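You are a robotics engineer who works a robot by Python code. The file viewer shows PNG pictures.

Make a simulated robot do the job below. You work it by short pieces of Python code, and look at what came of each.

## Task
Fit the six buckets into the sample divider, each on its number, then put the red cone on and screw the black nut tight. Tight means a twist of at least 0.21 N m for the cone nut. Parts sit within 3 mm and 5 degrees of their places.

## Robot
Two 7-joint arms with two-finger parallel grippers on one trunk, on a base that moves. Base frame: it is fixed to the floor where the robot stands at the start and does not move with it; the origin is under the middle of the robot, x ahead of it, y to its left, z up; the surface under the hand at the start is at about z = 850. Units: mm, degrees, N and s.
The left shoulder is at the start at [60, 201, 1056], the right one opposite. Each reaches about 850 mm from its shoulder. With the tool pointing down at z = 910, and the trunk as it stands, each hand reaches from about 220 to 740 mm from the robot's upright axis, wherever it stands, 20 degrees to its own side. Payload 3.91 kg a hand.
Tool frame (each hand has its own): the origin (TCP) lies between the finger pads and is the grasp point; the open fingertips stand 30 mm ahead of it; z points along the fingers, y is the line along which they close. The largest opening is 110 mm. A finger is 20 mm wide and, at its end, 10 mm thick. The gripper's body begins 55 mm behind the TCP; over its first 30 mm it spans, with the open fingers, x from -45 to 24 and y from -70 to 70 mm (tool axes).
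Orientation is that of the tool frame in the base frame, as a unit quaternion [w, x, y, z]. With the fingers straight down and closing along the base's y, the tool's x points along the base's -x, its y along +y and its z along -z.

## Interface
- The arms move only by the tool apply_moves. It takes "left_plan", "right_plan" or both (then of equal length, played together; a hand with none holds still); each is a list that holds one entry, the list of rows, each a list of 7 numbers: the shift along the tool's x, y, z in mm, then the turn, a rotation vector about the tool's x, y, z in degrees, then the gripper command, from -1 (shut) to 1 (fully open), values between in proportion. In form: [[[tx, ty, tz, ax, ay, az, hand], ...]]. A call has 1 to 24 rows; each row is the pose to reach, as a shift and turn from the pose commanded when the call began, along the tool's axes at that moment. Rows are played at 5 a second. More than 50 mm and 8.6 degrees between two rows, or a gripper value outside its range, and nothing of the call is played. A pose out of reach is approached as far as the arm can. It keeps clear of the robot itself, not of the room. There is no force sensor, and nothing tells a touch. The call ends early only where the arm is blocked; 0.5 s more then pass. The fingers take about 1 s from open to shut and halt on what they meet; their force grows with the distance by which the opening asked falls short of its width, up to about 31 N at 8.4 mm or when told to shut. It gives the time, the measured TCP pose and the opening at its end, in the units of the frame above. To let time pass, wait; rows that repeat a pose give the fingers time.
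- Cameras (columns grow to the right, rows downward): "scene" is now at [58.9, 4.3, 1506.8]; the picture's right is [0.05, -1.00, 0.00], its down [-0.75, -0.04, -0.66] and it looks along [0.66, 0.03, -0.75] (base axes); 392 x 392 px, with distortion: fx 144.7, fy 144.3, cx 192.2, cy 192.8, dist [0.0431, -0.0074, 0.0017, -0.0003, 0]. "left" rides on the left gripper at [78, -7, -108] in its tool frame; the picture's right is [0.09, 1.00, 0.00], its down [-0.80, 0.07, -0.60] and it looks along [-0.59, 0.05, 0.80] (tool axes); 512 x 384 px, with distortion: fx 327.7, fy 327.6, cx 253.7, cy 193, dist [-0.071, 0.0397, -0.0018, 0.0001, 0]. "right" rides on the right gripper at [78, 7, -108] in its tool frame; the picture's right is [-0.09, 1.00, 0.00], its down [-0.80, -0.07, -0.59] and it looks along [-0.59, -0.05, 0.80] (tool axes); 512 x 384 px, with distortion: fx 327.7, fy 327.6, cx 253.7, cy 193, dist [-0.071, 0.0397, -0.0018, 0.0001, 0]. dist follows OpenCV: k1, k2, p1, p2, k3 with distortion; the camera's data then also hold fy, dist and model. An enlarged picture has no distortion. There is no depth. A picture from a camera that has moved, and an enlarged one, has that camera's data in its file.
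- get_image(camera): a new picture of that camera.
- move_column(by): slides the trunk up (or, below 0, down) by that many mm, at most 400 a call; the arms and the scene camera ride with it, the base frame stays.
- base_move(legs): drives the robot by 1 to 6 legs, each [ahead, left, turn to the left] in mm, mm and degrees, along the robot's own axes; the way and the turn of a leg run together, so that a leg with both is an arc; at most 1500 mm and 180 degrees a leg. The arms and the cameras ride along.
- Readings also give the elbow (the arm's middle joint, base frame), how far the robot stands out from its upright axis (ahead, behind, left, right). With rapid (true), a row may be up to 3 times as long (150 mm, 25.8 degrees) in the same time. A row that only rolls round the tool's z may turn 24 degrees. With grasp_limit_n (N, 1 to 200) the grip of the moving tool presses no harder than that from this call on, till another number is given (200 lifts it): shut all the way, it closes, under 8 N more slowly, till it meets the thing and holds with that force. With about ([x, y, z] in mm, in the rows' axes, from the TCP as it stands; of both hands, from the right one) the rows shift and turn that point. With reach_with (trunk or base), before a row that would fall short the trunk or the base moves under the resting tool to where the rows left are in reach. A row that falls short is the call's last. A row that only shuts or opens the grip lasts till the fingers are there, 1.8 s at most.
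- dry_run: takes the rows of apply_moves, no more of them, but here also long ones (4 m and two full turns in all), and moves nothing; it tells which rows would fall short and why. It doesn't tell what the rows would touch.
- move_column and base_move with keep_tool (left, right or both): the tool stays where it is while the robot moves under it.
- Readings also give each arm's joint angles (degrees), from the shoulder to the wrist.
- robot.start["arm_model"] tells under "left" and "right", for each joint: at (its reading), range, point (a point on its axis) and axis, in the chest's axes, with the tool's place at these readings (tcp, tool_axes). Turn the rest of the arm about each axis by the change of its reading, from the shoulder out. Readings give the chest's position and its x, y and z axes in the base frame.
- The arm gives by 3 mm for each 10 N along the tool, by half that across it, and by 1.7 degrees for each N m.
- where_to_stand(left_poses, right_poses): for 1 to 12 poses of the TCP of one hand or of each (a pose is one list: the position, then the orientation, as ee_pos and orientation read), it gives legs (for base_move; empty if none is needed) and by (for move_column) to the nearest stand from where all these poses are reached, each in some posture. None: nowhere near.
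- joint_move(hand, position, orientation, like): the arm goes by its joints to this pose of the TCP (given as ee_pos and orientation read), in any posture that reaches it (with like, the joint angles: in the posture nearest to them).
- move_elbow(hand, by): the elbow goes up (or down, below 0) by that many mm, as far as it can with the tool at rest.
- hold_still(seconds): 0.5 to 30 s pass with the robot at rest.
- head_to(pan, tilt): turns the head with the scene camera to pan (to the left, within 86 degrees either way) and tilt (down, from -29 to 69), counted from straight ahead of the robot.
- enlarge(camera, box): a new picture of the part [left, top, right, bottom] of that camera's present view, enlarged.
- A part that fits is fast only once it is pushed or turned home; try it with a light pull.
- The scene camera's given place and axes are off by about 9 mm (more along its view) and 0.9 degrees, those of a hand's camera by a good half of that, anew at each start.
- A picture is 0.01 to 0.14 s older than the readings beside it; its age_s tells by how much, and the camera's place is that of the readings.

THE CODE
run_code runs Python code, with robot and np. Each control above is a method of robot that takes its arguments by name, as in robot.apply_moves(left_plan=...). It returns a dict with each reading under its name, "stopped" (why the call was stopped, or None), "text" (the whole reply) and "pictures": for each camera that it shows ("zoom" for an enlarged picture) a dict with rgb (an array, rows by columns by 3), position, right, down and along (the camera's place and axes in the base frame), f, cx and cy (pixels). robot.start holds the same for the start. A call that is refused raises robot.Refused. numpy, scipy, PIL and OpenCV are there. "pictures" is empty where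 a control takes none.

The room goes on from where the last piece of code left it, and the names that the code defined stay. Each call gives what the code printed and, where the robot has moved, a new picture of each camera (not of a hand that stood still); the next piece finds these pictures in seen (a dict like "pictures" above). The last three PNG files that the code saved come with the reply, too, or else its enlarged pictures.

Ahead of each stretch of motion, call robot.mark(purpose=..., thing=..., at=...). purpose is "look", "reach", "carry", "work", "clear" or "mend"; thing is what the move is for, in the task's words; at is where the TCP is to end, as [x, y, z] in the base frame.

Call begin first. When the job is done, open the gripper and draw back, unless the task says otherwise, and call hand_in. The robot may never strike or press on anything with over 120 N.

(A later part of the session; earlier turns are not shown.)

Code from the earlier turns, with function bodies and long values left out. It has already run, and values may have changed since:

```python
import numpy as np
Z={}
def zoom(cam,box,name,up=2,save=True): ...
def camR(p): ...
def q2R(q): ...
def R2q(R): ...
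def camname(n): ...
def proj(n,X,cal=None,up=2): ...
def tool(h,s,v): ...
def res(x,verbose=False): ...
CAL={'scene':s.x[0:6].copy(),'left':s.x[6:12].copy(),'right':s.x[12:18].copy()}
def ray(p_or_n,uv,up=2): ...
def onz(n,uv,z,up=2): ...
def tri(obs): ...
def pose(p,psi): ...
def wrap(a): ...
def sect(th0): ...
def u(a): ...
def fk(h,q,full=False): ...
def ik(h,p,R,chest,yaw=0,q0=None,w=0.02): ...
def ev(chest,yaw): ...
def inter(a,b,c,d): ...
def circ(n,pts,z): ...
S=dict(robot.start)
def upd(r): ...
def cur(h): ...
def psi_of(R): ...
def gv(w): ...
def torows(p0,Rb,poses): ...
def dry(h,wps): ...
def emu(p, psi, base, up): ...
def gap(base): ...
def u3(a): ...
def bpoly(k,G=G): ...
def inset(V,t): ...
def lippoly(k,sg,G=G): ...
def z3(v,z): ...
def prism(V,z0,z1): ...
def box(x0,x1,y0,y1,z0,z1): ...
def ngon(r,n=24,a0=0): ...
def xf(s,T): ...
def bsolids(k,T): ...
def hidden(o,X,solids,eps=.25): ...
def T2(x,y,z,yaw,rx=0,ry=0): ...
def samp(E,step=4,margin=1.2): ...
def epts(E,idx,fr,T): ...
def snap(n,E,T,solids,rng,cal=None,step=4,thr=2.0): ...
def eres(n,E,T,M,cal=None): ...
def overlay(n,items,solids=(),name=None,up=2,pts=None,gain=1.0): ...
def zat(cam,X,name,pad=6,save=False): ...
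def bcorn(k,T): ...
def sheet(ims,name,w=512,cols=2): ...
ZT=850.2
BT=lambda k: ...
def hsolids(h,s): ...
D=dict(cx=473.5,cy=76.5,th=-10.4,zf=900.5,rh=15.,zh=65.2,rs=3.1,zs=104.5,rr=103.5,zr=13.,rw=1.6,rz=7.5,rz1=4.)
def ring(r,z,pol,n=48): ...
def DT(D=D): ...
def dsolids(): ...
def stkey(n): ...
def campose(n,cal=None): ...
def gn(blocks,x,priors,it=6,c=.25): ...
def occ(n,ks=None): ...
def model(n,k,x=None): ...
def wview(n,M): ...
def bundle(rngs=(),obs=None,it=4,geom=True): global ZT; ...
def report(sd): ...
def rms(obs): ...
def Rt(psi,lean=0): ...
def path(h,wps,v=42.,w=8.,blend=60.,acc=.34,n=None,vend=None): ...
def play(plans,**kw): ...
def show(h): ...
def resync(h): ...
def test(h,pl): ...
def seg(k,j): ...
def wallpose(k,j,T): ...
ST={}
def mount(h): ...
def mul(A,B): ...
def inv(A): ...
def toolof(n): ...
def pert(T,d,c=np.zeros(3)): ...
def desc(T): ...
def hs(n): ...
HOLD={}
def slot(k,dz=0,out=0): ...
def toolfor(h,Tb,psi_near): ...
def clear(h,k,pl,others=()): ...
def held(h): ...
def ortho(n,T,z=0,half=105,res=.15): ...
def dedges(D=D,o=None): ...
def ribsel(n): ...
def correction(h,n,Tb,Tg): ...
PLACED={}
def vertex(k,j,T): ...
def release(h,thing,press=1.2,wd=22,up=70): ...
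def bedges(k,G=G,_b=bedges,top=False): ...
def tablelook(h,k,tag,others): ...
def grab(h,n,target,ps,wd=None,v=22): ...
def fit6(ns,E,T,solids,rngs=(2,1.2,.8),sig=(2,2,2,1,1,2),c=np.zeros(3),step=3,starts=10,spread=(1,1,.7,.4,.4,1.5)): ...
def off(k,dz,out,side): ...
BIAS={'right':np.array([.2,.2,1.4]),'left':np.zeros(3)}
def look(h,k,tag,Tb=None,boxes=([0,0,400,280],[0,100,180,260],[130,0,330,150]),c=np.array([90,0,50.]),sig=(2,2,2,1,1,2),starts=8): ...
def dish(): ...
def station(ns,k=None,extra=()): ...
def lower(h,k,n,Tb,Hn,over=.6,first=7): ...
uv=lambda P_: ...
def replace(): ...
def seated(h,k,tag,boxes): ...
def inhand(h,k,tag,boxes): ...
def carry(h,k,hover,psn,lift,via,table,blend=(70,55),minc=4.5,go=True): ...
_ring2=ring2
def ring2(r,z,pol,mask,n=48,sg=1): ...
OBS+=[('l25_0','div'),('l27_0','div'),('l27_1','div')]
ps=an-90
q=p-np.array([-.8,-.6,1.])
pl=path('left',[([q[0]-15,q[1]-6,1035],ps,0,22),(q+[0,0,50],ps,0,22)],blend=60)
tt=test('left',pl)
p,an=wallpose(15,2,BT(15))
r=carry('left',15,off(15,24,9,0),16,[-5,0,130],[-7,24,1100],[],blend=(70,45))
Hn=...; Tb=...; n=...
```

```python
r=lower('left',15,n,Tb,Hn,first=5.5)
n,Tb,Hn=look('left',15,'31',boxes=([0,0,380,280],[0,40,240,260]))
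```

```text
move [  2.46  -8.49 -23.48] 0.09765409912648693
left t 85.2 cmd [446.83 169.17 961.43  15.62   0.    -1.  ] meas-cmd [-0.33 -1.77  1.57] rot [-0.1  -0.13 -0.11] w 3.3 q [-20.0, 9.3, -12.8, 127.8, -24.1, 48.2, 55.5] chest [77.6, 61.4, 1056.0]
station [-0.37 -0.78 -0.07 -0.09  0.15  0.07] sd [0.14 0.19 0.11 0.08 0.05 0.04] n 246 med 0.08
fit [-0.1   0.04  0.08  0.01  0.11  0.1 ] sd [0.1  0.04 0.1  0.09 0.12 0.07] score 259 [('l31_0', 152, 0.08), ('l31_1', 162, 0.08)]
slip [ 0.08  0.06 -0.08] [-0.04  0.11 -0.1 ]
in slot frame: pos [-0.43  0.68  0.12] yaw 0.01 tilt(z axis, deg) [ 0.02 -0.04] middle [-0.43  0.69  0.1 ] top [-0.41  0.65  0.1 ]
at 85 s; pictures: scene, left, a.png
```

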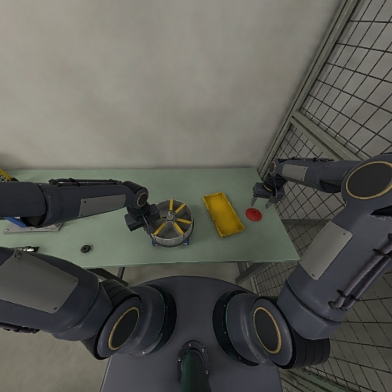

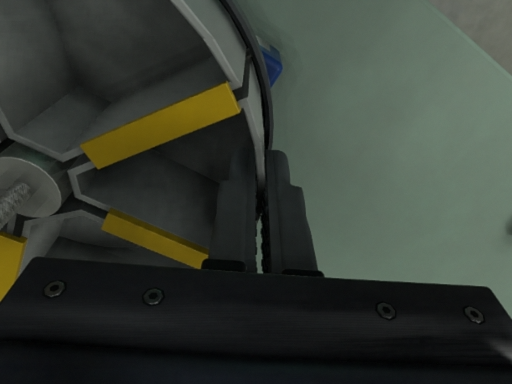

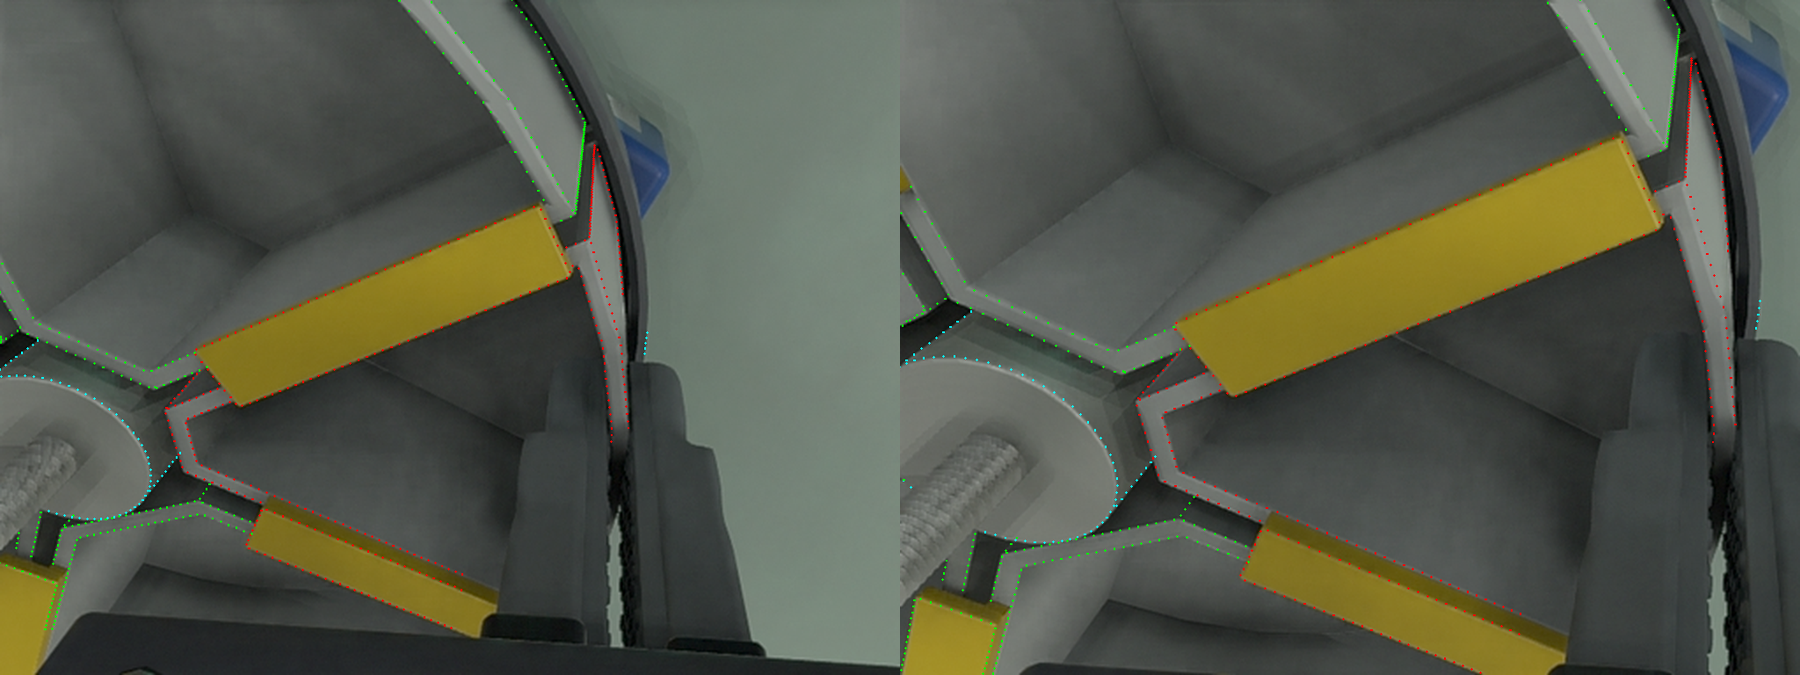

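```python
r=release('left','15% bucket',press=1.2,wd=22)
HOLD.pop('left')
n,Tb=seated('left',15,'32',([0,0,380,280],[40,0,300,220]))
OBS+=[('l32_0','div'),('l32_1','div')]
zoom('right',[180,8,335,155],'r32_cone')['S']=dict(S)
zoom('right',[215,68,300,132],'r32_neck')['S']=dict(S)
```

```text
left t 87.4 cmd [ 446.83  169.17 1031.43   15.62    0.     -0.6 ] meas-cmd [-3.23 -0.97 -0.03] rot [-0.13  0.1  -0.22] w 21.9 q [-23.0, 1.2, -9.9, 121.3, -21.5, 63.9, 54.9] chest [77.5, 61.4, 1055.9]
station [-0.7  -1.03  0.28 -0.16  0.14  0.09] sd [0.18 0.2  0.1  0.05 0.05 0.04] n 615 med 0.09
fit [-0.35 -0.56  0.3   0.17  0.07 -0.06] sd [0.13 0.04 0.17 0.15 0.21 0.08] score 306 [('l32_0', 179, 0.07), ('l32_1', 178, 0.06)]
in slot frame: pos [-0.28  0.61  0.02] yaw -0.06 tilt(z axis, deg) [-0.18 -0.02] middle [-0.28  0.53  0.24] top [-0.47  0.51  0.24]
at 87 s; pictures: scene, left, a.png, r32_cone.png, r32_neck.png
```

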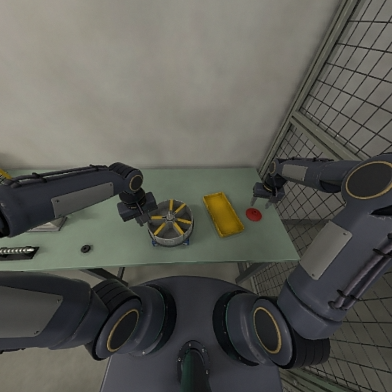

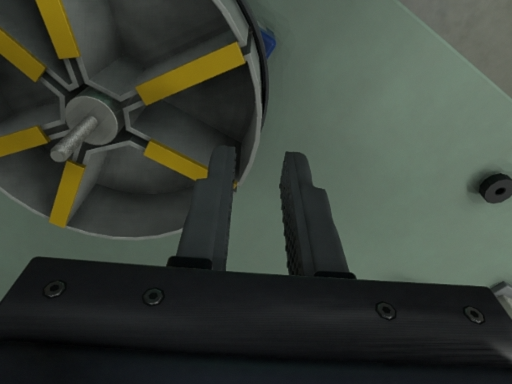

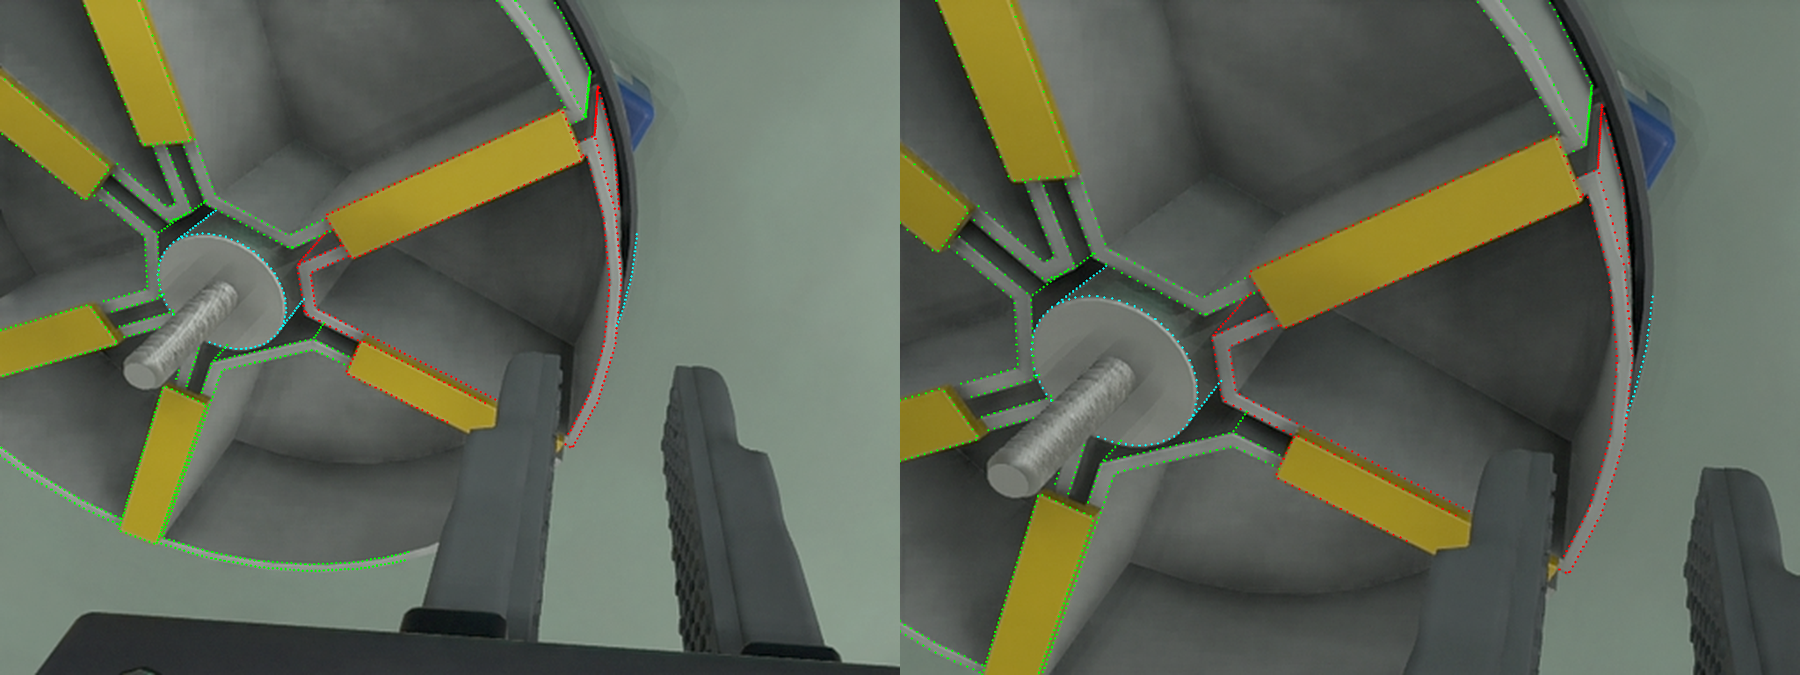

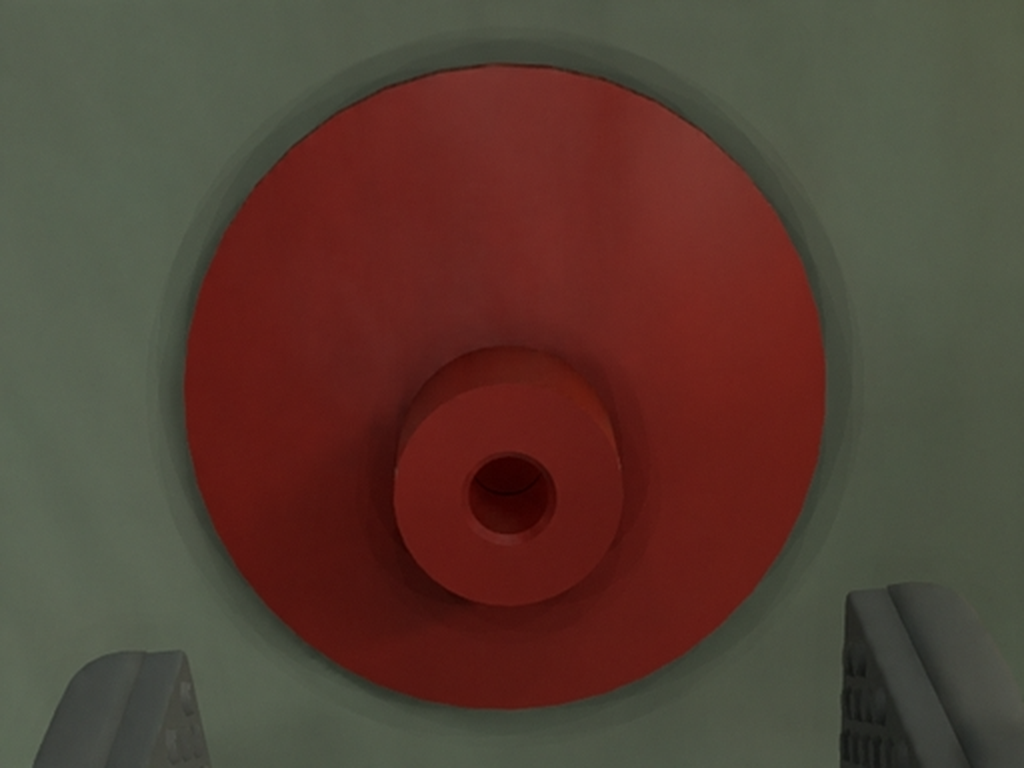

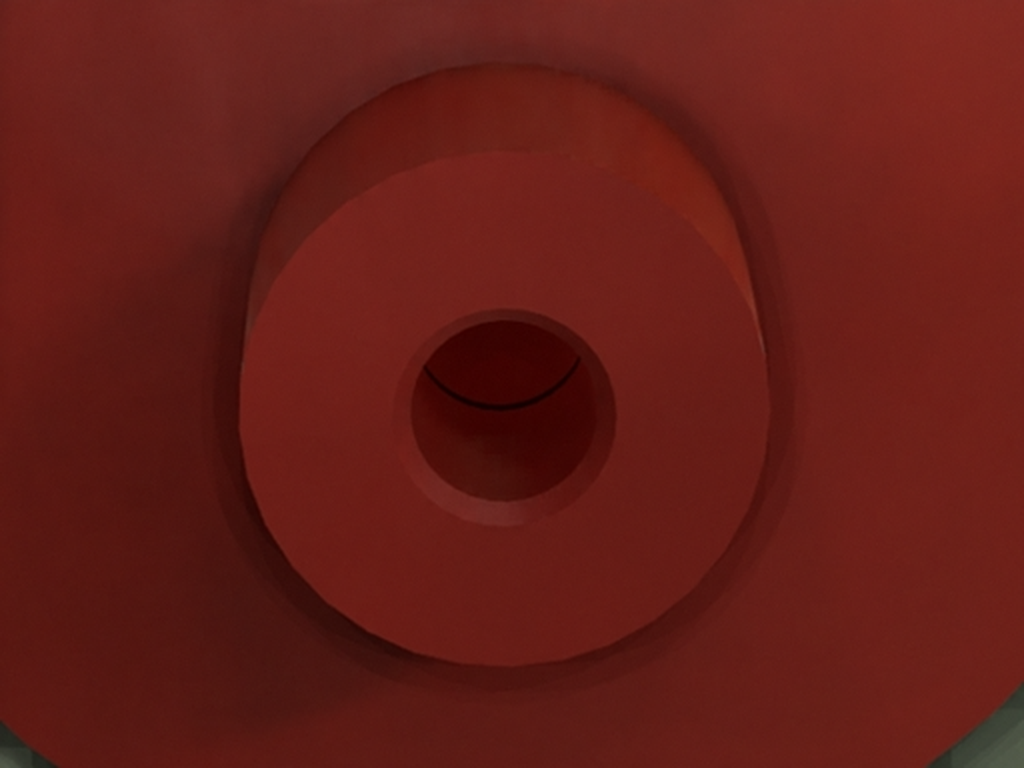

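```python
sd=bundle(it=3); report(sd); replace()
K=dict(R=40.,z1=2.5,rn=13.,zb=16.,zt=28.,rc=5.4)
def kedges(K,o):
    m=lambda r,n,sg:[sg*((o[:2]@u((i+.5)*360/n))-r)>0 for i in range(n)]
    return _ring2(K['R'],K['z1'],0,m(K0['R']+6,48,-1),48)+_ring2(K['R'],0,0,m(K0['R']+6,48,1),48)+ring(K['rn'],K['zt'],0,24)+_ring2(K['rn'],K['zb'],0,m(K0['rn']+8,24,1),24)+ring(K['rc'],K['zt'],0,12)[:0]
K0=dict(K)
def ksolids(T): return [xf(prism(ngon(12.6),0,K['zt']-.1),T)]
for z in(877,878,879,880):
    print(z,circ('r32_neck',[(239,410),(770,410),(505,665),(505,151),(330,600),(690,592)],z),circ('r_cone',[(386,450),(455,390),(556,480),(490,547)],z)[:2])
print(tri({'r32_neck':(505,417),'r_cone':(471,467),'s_cone':(523,431)}))
x={'c':np.array([465.2,-350.7,ZT]),**{'K'+a:v for a,v in K.items()}}
kv=['r_cone','r32_cone','r32_neck','s_cone','s12_cone']
for n in kv: CAL.setdefault(stkey(n),np.zeros(6))
CAL[stkey('r32_cone')]=np.zeros(6)
def kmodel(n,x):
    c=x['c']; return kedges({a:x['K'+a] for a in K},campose(n)[0]-np.array([465.2,-350.7,ZT])),T2(*c,0)
sk=stkey('r32_cone'); x.update({k:v for k,v in CAL.items()})
for rng in(2.5,2,1.2,.7):
    Ms={n:snap(n,*kmodel(n,x),ksolids(T2(*x['c'],0))+hs(n),rng,cal=x,step=3,thr=1.) for n in kv}
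    bl=[(['c',stkey(n)]+['K'+a for a in K],lambda x,n=n:eres(n,*kmodel(n,x),Ms[n],x),wview(n,Ms[n]),1.5) for n in kv if len(Ms[n])>3]
    pr={'c':(np.array([465.2,-350.7,ZT]),np.array([5,5,.2])),**{'K'+a:(K0[a],2) for a in K},**{stkey(n):(CAL[stkey(n)].copy(),np.array([.7]*3+[.1]*3)) for n in kv}}
    sd=gn(bl,x,pr,5)
print(x['c'],sd['c'],{a:(round(float(x['K'+a]),2),sd['K'+a].round(2)) for a in K},x[sk])
CAL[sk]=x[sk]; K={a:float(x['K'+a]) for a in K}; KC=x['c'].copy()
sheet([overlay(n,[(*kmodel(n,x),'cyan')],ksolids(T2(*KC,0)),False,gain=1.4) for n in kv[:4]],'a',700)
print('tool',desc(toolof('r32_cone')))
zat('left',[[460,447,850],[480,467,865],[440,427,865]],'l32_nut',save=True)
```

```text
scene [-10.53   0.82   3.13  -1.09   0.3   -0.86] [0.62 0.7  0.77 0.07 0.08 0.08]
left [-2.25 -4.66 -2.77  0.42  0.08 -0.53] [0.19 0.42 0.62 0.04 0.05 0.05]
right [-3.21  3.72  5.47  0.05  0.19  0.34] [0.18 0.43 0.61 0.05 0.05 0.05]
ZT 850.62 [0.73] fing [-0.28  1.13 -0.36]
{'g': 2.36, 'xin': 17.93, 'Ro': 97.96, 'H': 60.07, 't': 2.91, 'lipz': 3.99, 'l0': 34.08, 'l1': 93.92, 'ln': 8.28}
{'cx': 471.02, 'cy': 75.9, 'th': -10.61, 'zf': 901.24, 'rh': 15.0, 'zh': 64.76, 'rs': 3.0, 'zs': 104.84, 'rr': 103.03, 'zr': 11.56, 'rw': 1.53, 'rz': 8.87, 'rz1': 5.87, 'rb': -4.0, 'ri': 101.3} [0.21] [0.17] [0.71]
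20 [ 791.37 -331.11  140.54] [0.4  0.36 0.1 ]
10 [765.97 -94.71 -73.3 ] [0.31 0.29 0.1 ]
18 [ 897.16  175.45 -171.46] [0.34 0.35 0.07]
12 [ 728.03   82.85 -111.16] [0.25 0.25 0.06]
25 [559.2  352.21  69.17] [0.32 0.26 0.06]
15 [678.42 105.57  82.59] [0.24 0.23 0.06]
877 (array([ 467.38, -351.75]), np.float64(13.13), array([ 0.1, -0. ,  0. , -0. , -0.1,  0.1])) (array([ 466.81, -351.45]), np.float64(13.06))
878 (array([ 467.03, -351.57]), np.float64(13.06), array([ 0.1, -0. ,  0. , -0. , -0.1,  0.1])) (array([ 466.43, -351.  ]), np.float64(13.03))
879 (array([ 466.69, -351.4 ]), np.float64(12.99), array([ 0.1, -0. ,  0. , -0. , -0.1,  0.1])) (array([ 466.05, -350.55]), np.float64(13.0))
880 (array([ 466.35, -351.22]), np.float64(12.92), array([ 0.1, -0. ,  0. , -0. , -0.1,  0.1])) (array([ 465.66, -350.11]), np.float64(12.98))
(array([ 467.02, -351.73,  876.66]), [0.4, 0.5, 0.1])
[ 466.35 -351.26  850.64] [0.6  0.59 0.2 ] {'R': (40.0, array([0.09])), 'z1': (2.72, array([0.31])), 'rn': (13.03, array([0.03])), 'zb': (14.12, array([0.23])), 'zt': (27.93, array([0.21])), 'rc': (5.4, array([2.]))} [-0.05 -0.56  0.34  0.01  0.03  0.02]
tool pos [ 468.11 -351.6   955.71] yaw 154.96 tilt(z axis, deg) [0.18 0.16]
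at 87 s; pictures: a.png, l32_nut.png
```

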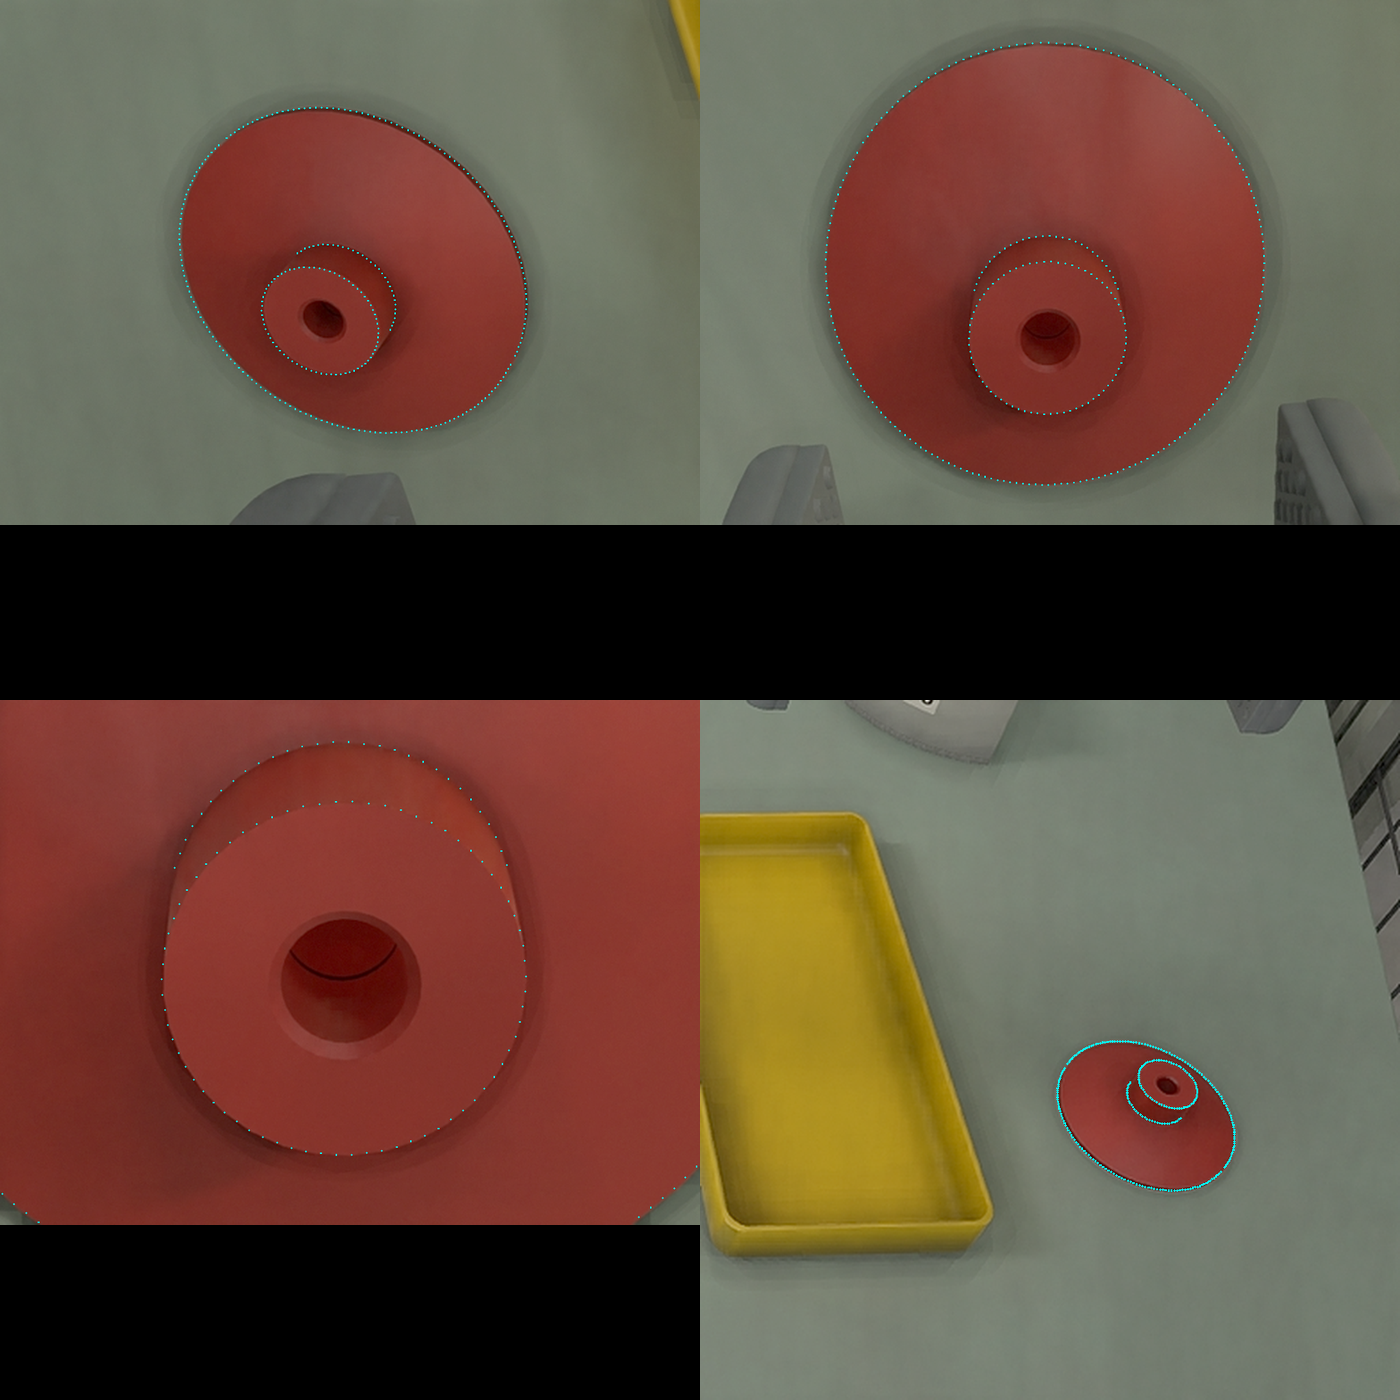

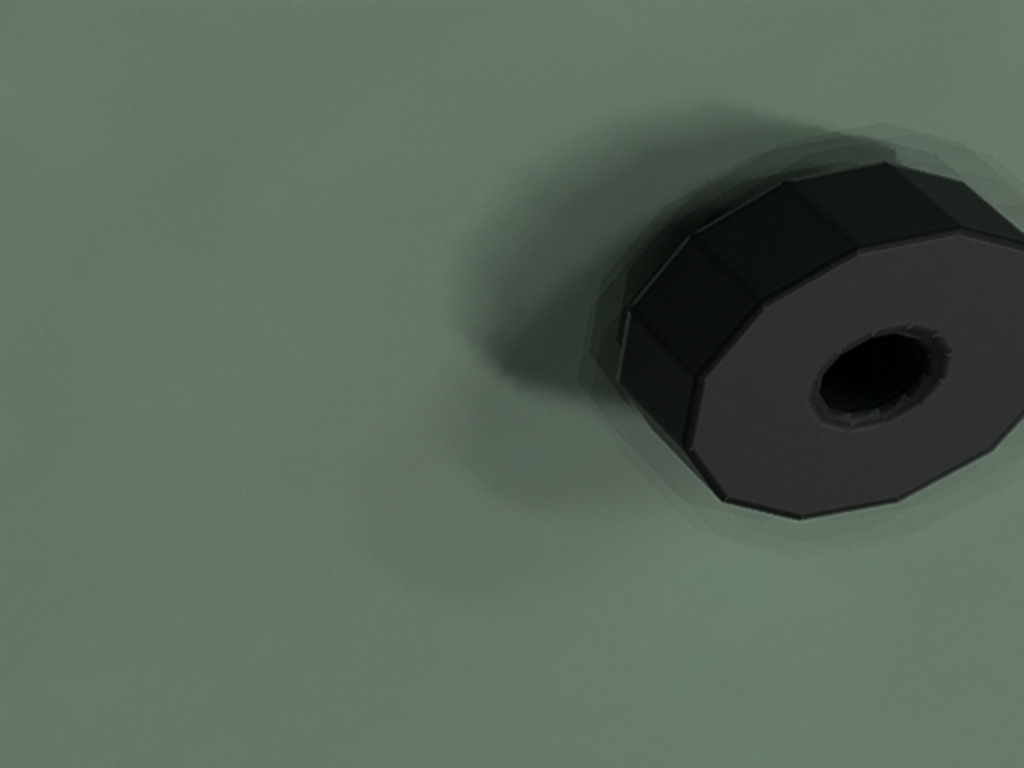

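```python
NUT=dict(R=16.05,H=12.)
def nedges(N=NUT):
    V=ngon(N['R'],12); E=[]
    for i in range(12):
        a,b=V[i],V[(i+1)%12]; ni=-z3(a+b,0)/np.linalg.norm(a+b)
        E+=[(z3(a,N['H']),z3(b,N['H']),0,ni),(z3(a,0),z3(b,0),0,ni)]
    return E
def nsolids(T): return [xf(prism(ngon(NUT['R'],12),0,NUT['H']),T)]
top=[(543,251),(617,250),(669,289),(683,354),(657,428),(598,490),(524,527),(454,527),(402,491),(388,429),(412,355),(468,292)]
for z in(861,862,863,864):
    N=np.array([onz('l_nut',q,z) for q in top]); c=N.mean(0)
    bo=np.array([onz('l_nut',q,ZT) for q in [(501,227),(572,226),(425,267),(369,331),(346,403)]])
    print(z,c,np.linalg.norm(N-c,axis=1).mean().round(2),(np.degrees(np.arctan2(N[:,1]-c[1],N[:,0]-c[0]))%30).mean().round(1),(bo-N[[0,1,11,10,9]]).mean(0)[:2],onz('l32_nut',(879,377),z))
N=np.array([onz('l_nut',q,ZT+12) for q in top]); NC=N.mean(0); NA=(np.degrees(np.arctan2(N[:,1]-NC[1],N[:,0]-NC[0]))%30).mean()
psn=(NA-15)%30+60; print(NC,NA,psn)
plL=path('left',[([NC[0]-3,NC[1]-40,1030],psn,0,52),([NC[0]+1.5,NC[1]+.8,935],psn,0,52)],blend=70)
Tt=toolof('r32_cone'); tgt=KC+[0,0,K['zb']+1.5+29.7]; d=tgt-Tt[0]; s0=ST['right']; print(d)
plR=path('right',[(s0[:3]+[d[0],d[1],d[2]*.4],s0[3],0,46),(s0[:3]+d,s0[3],0,40)],v=22,blend=8,n=len(plL))
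plR=np.vstack([plR,plR[-1:],plR[-1:]]); plR[-1,5]=-1
tl=test('left',plL); print(len(plL),tl); assert tl.startswith('every')
robot.mark(purpose='reach',thing='red cone',at=[float(a) for a in tgt])
r=play({'left':plL,'right':plR})
zoom('right',[140,10,380,200],'r33',save=False)['S']=dict(S)
def kfit(ns,T,sig=(2,2,2,1,1,.01),extra=()):
    o=T[1].T@(campose(ns[0])[0]-T[0]); E=kedges(K,o)
    T=fit6(ns,E,T,lambda n,T:hs(n)+ksolids(T),sig=sig,c=np.array([0,0,14.]),starts=6,spread=(1,1,.7,.4,.4,0)); return T,E
Tk,E=kfit(['r33'],T2(*KC,0),sig=(2,2,2,.3,.3,.01)); print(desc(Tk)); HOLD['right']=mul(inv(toolof('r33')),Tk); print(HOLD['right'][0])
overlay('r33',[(E,Tk,'cyan')],hs('r33')+ksolids(Tk),'a',gain=1.4)
zoom('left',[205,50,305,150],'l33_nut')['S']=dict(S)
```

```text
861 [458.46 448.58 861.  ] 16.18 21.2 [-0.05 -0.09] [459.05 453.08 861.  ]
862 [458.24 447.96 862.  ] 16.14 21.2 [0.16 0.51] [458.72 451.94 862.  ]
863 [458.01 447.35 863.  ] 16.1 21.2 [0.37 1.1 ] [458.39 450.8  863.  ]
864 [457.79 446.74 864.  ] 16.07 21.2 [0.57 1.69] [458.06 449.66 864.  ]
[458.1  447.58 862.62] 21.229920482277663 66.22992048227766
[ -1.76   0.34 -59.75]
11 every row is in reach
left t 91.4 cmd [459.6  448.38 935.    66.23   0.    -0.05] meas-cmd [-1.8  -0.98  1.9 ] rot [ 0.19  0.13 -0.06] w 51.3 q [6.2, 8.3, -46.0, 115.3, -9.5, 43.4, 36.9] chest [78.0, 62.4, 1056.8]
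right t 91.4 cmd [ 463.42 -350.4   895.25  -25.      0.     -1.  ] meas-cmd [-0.42 -0.5   0.45] rot [-0.09  0.14  0.04] w 25.0 q [-2.9, 35.6, -16.9, 96.1, -13.9, 46.5, 7.9] chest [78.0, 62.4, 1056.8]
fit [-0.34 -1.1   1.02 -0.06 -0.02 -0.  ] sd [0.05 0.05 0.13 0.14 0.13 0.01] score 48 [('r33', 52, 0.03)]
pos [ 466.01 -352.38  851.66] yaw 0.00 tilt(z axis, deg) [-0.02  0.06]
[-2.08 -0.34 45.1 ]
at 91 s; pictures: scene, right, left, a.png, l33_nut.png
```

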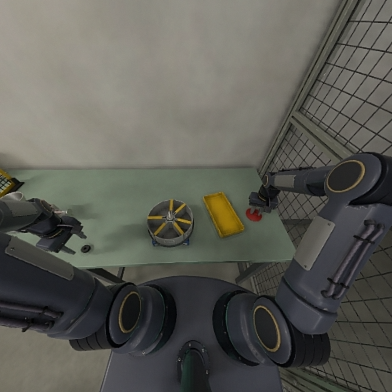

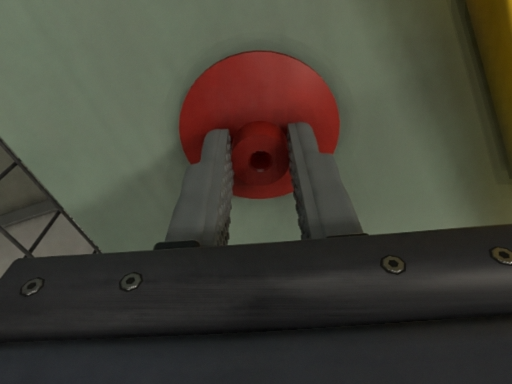

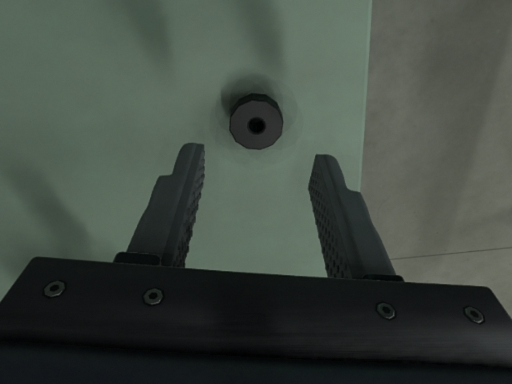

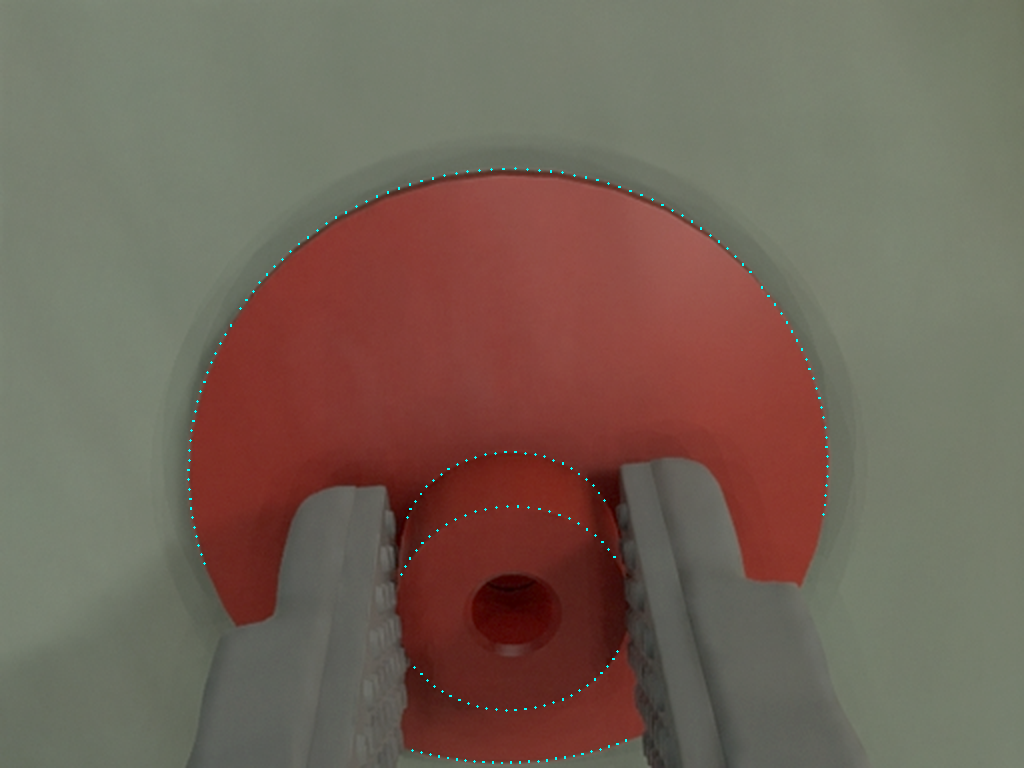

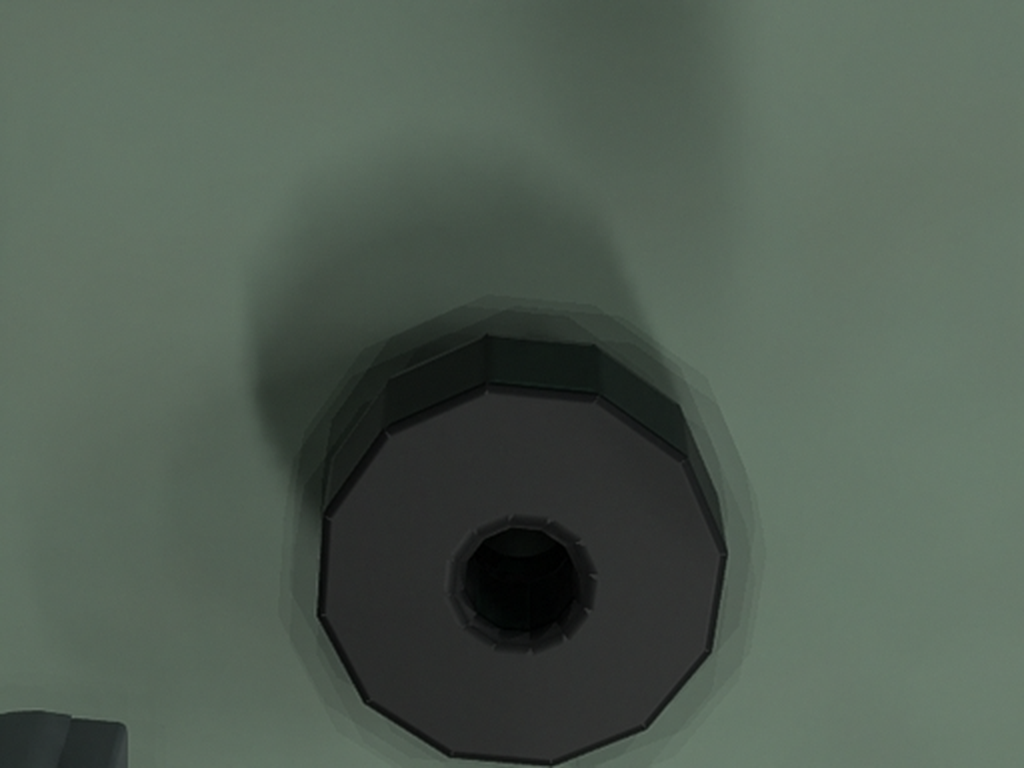

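```python
def kat(dz): return np.array([D['cx'],D['cy'],D['zf']+dz])
psk=-10.
tp=kat(D['zs']+7)-Rt(psk)@HOLD['right'][0]-np.array([.8,-.5,1.2]); s0=ST['right']; print(tp)
pl=path('right',[(s0[:3]+[0,8,150],s0[3],0,None),(tp+[0,-45,28],psk,0,None),(tp,psk,0,None)],blend=[100,30],v=40)
tt=test('right',pl); print(len(pl),tt); assert tt.startswith('every')
robot.mark(purpose='carry',thing='red cone',at=[float(a) for a in kat(D['zh'])-Rt(psk)@HOLD['right'][0]])
r=play({'right':pl})
def kfull(T): return [xf(prism(ngon(40.5),0,3),T),xf(prism(ngon(28),0,8),T),xf(prism(ngon(13.3),0,28),T)]
def klook(tag,boxes=([60,0,460,280],[60,20,260,200],[260,20,460,200],[160,0,360,150])):
    ns=[]
    for i,b in enumerate(boxes):
        n=f'r{tag}_{i}'; zoom('right',list(b),n,save=False)['S']=dict(S); ns.append(n)
    CAL[stkey(ns[0])]=np.zeros(6); Tk=mul(toolof(ns[0]),HOLD['right'])
    for n in ns: Z[n]['occ']=kfull(Tk)+[s_ for j,T in PLACED.items() for s_ in bsolids(j,T)]
    station(ns); Tk,E=kfit(ns[:1]+ns[3:],mul(toolof(ns[0]),HOLD['right']),sig=(2,2,2,1,1,.01))
    print('in hand',mul(inv(toolof(ns[0])),Tk)[0],'cone - hub top',Tk[0]-kat(D['zh']),'tilt',np.degrees(Tk[1][:2,2]))
    ims=[]
    for n in ns:
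        im=overlay(n,[(*model(n,'div'),'cyan')]+[(bedges(j),T,'lime') for j,T in PLACED.items()],occ(n)+dish(),False,gain=1.4); ims.append(im)
    sheet(ims,'a',900); return ns[0],Tk
n,Tk=klook('34')
```

```text
[ 468.23   77.1  1056.97]
16 every row is in reach
right t 95.7 cmd [ 468.23   77.1  1056.97  -10.      0.     -1.  ] meas-cmd [ 1.87 -0.5   1.23] rot [-0.12 -0.1  -0.1 ] w 25.0 q [-50.1, 41.1, 0.0, 81.5, -13.6, 73.3, 50.0] chest [78.2, 63.4, 1056.1]
station [ 1.39 -1.48 -1.78 -0.29 -0.01 -0.19] sd [0.17 0.19 0.07 0.05 0.04 0.03] n 649 med 0.07
fit [-0.09 -0.07  0.24 -0.03 -0.   -0.  ] sd [0.05 0.04 0.12 0.15 0.13 0.01] score 82 [('r34_0', 55, 0.09), ('r34_3', 41, 0.06)]
in hand [-2.01 -0.43 44.86] cone - hub top [-0.34 -0.21 48.66] tilt [-0.6   0.14]
at 96 s; pictures: scene, right, a.png
```

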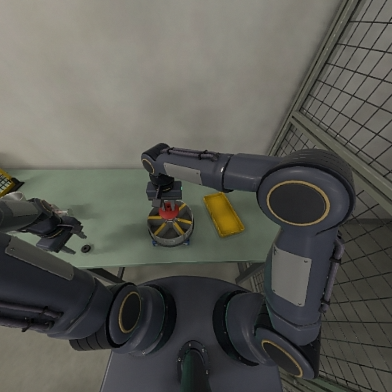

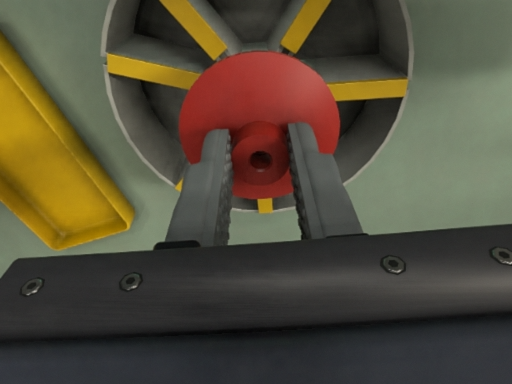

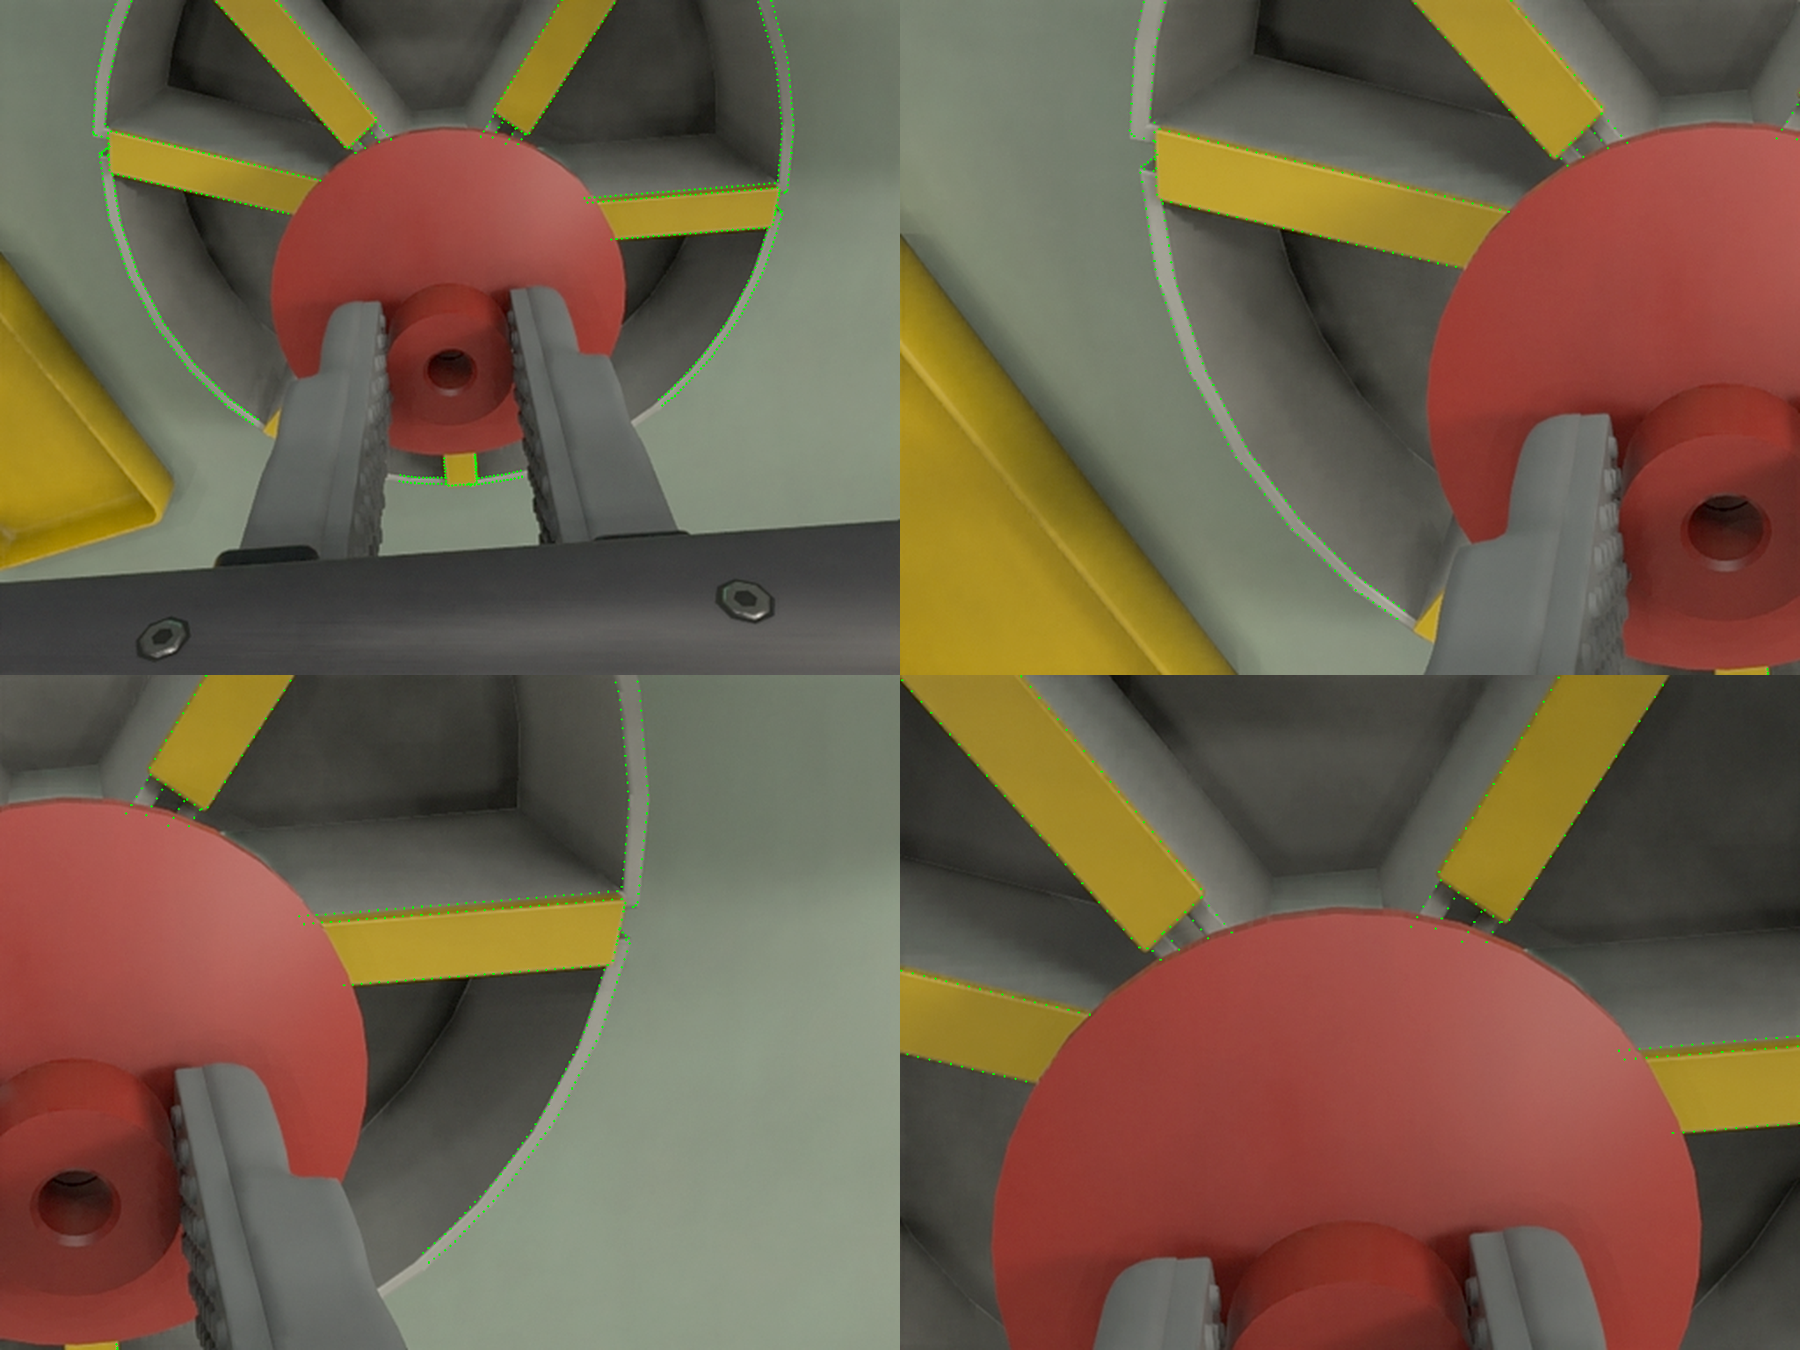

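```python
HOLD['right']=mul(inv(toolof(n)),Tk); d=kat(D['zh'])-Tk[0]; s0=ST['right'].copy(); z0=S['right_ee_pos'][2]
pl=path('right',[(s0[:3]+[d[0],d[1],-4],s0[3],0,None),(s0[:3]+[d[0],d[1],-16],s0[3],0,None)],v=5,blend=2,acc=.5)
r=play({'right':pl})
n,Tk=klook('35')
d=kat(D['zh'])-Tk[0]; print(d, S['right_ee_pos'][2]-z0)
```

```text
right t 96.9 cmd [ 468.57   77.31 1040.97  -10.      0.     -1.  ] meas-cmd [1.03 0.69 2.63] rot [-0.24 -0.09 -0.1 ] w 25.0 q [-49.8, 42.1, -0.1, 82.9, -13.8, 70.9, 50.2] chest [78.2, 63.5, 1056.1]
station [ 0.11 -1.18 -1.09 -0.27  0.06 -0.04] sd [0.15 0.16 0.06 0.05 0.03 0.03] n 628 med 0.07
fit [ 0.07 -0.08 -0.    0.02 -0.12  0.  ] sd [0.05 0.04 0.12 0.14 0.13 0.01] score 83 [('r35_0', 56, 0.09), ('r35_3', 41, 0.03)]
in hand [-2.12 -0.5  44.87] cone - hub top [ 0.7   0.35 33.23] tilt [-0.71  0.19]
[ -0.7   -0.35 -33.23] -14.600000000000136
at 97 s; pictures: scene, right, a.png
```

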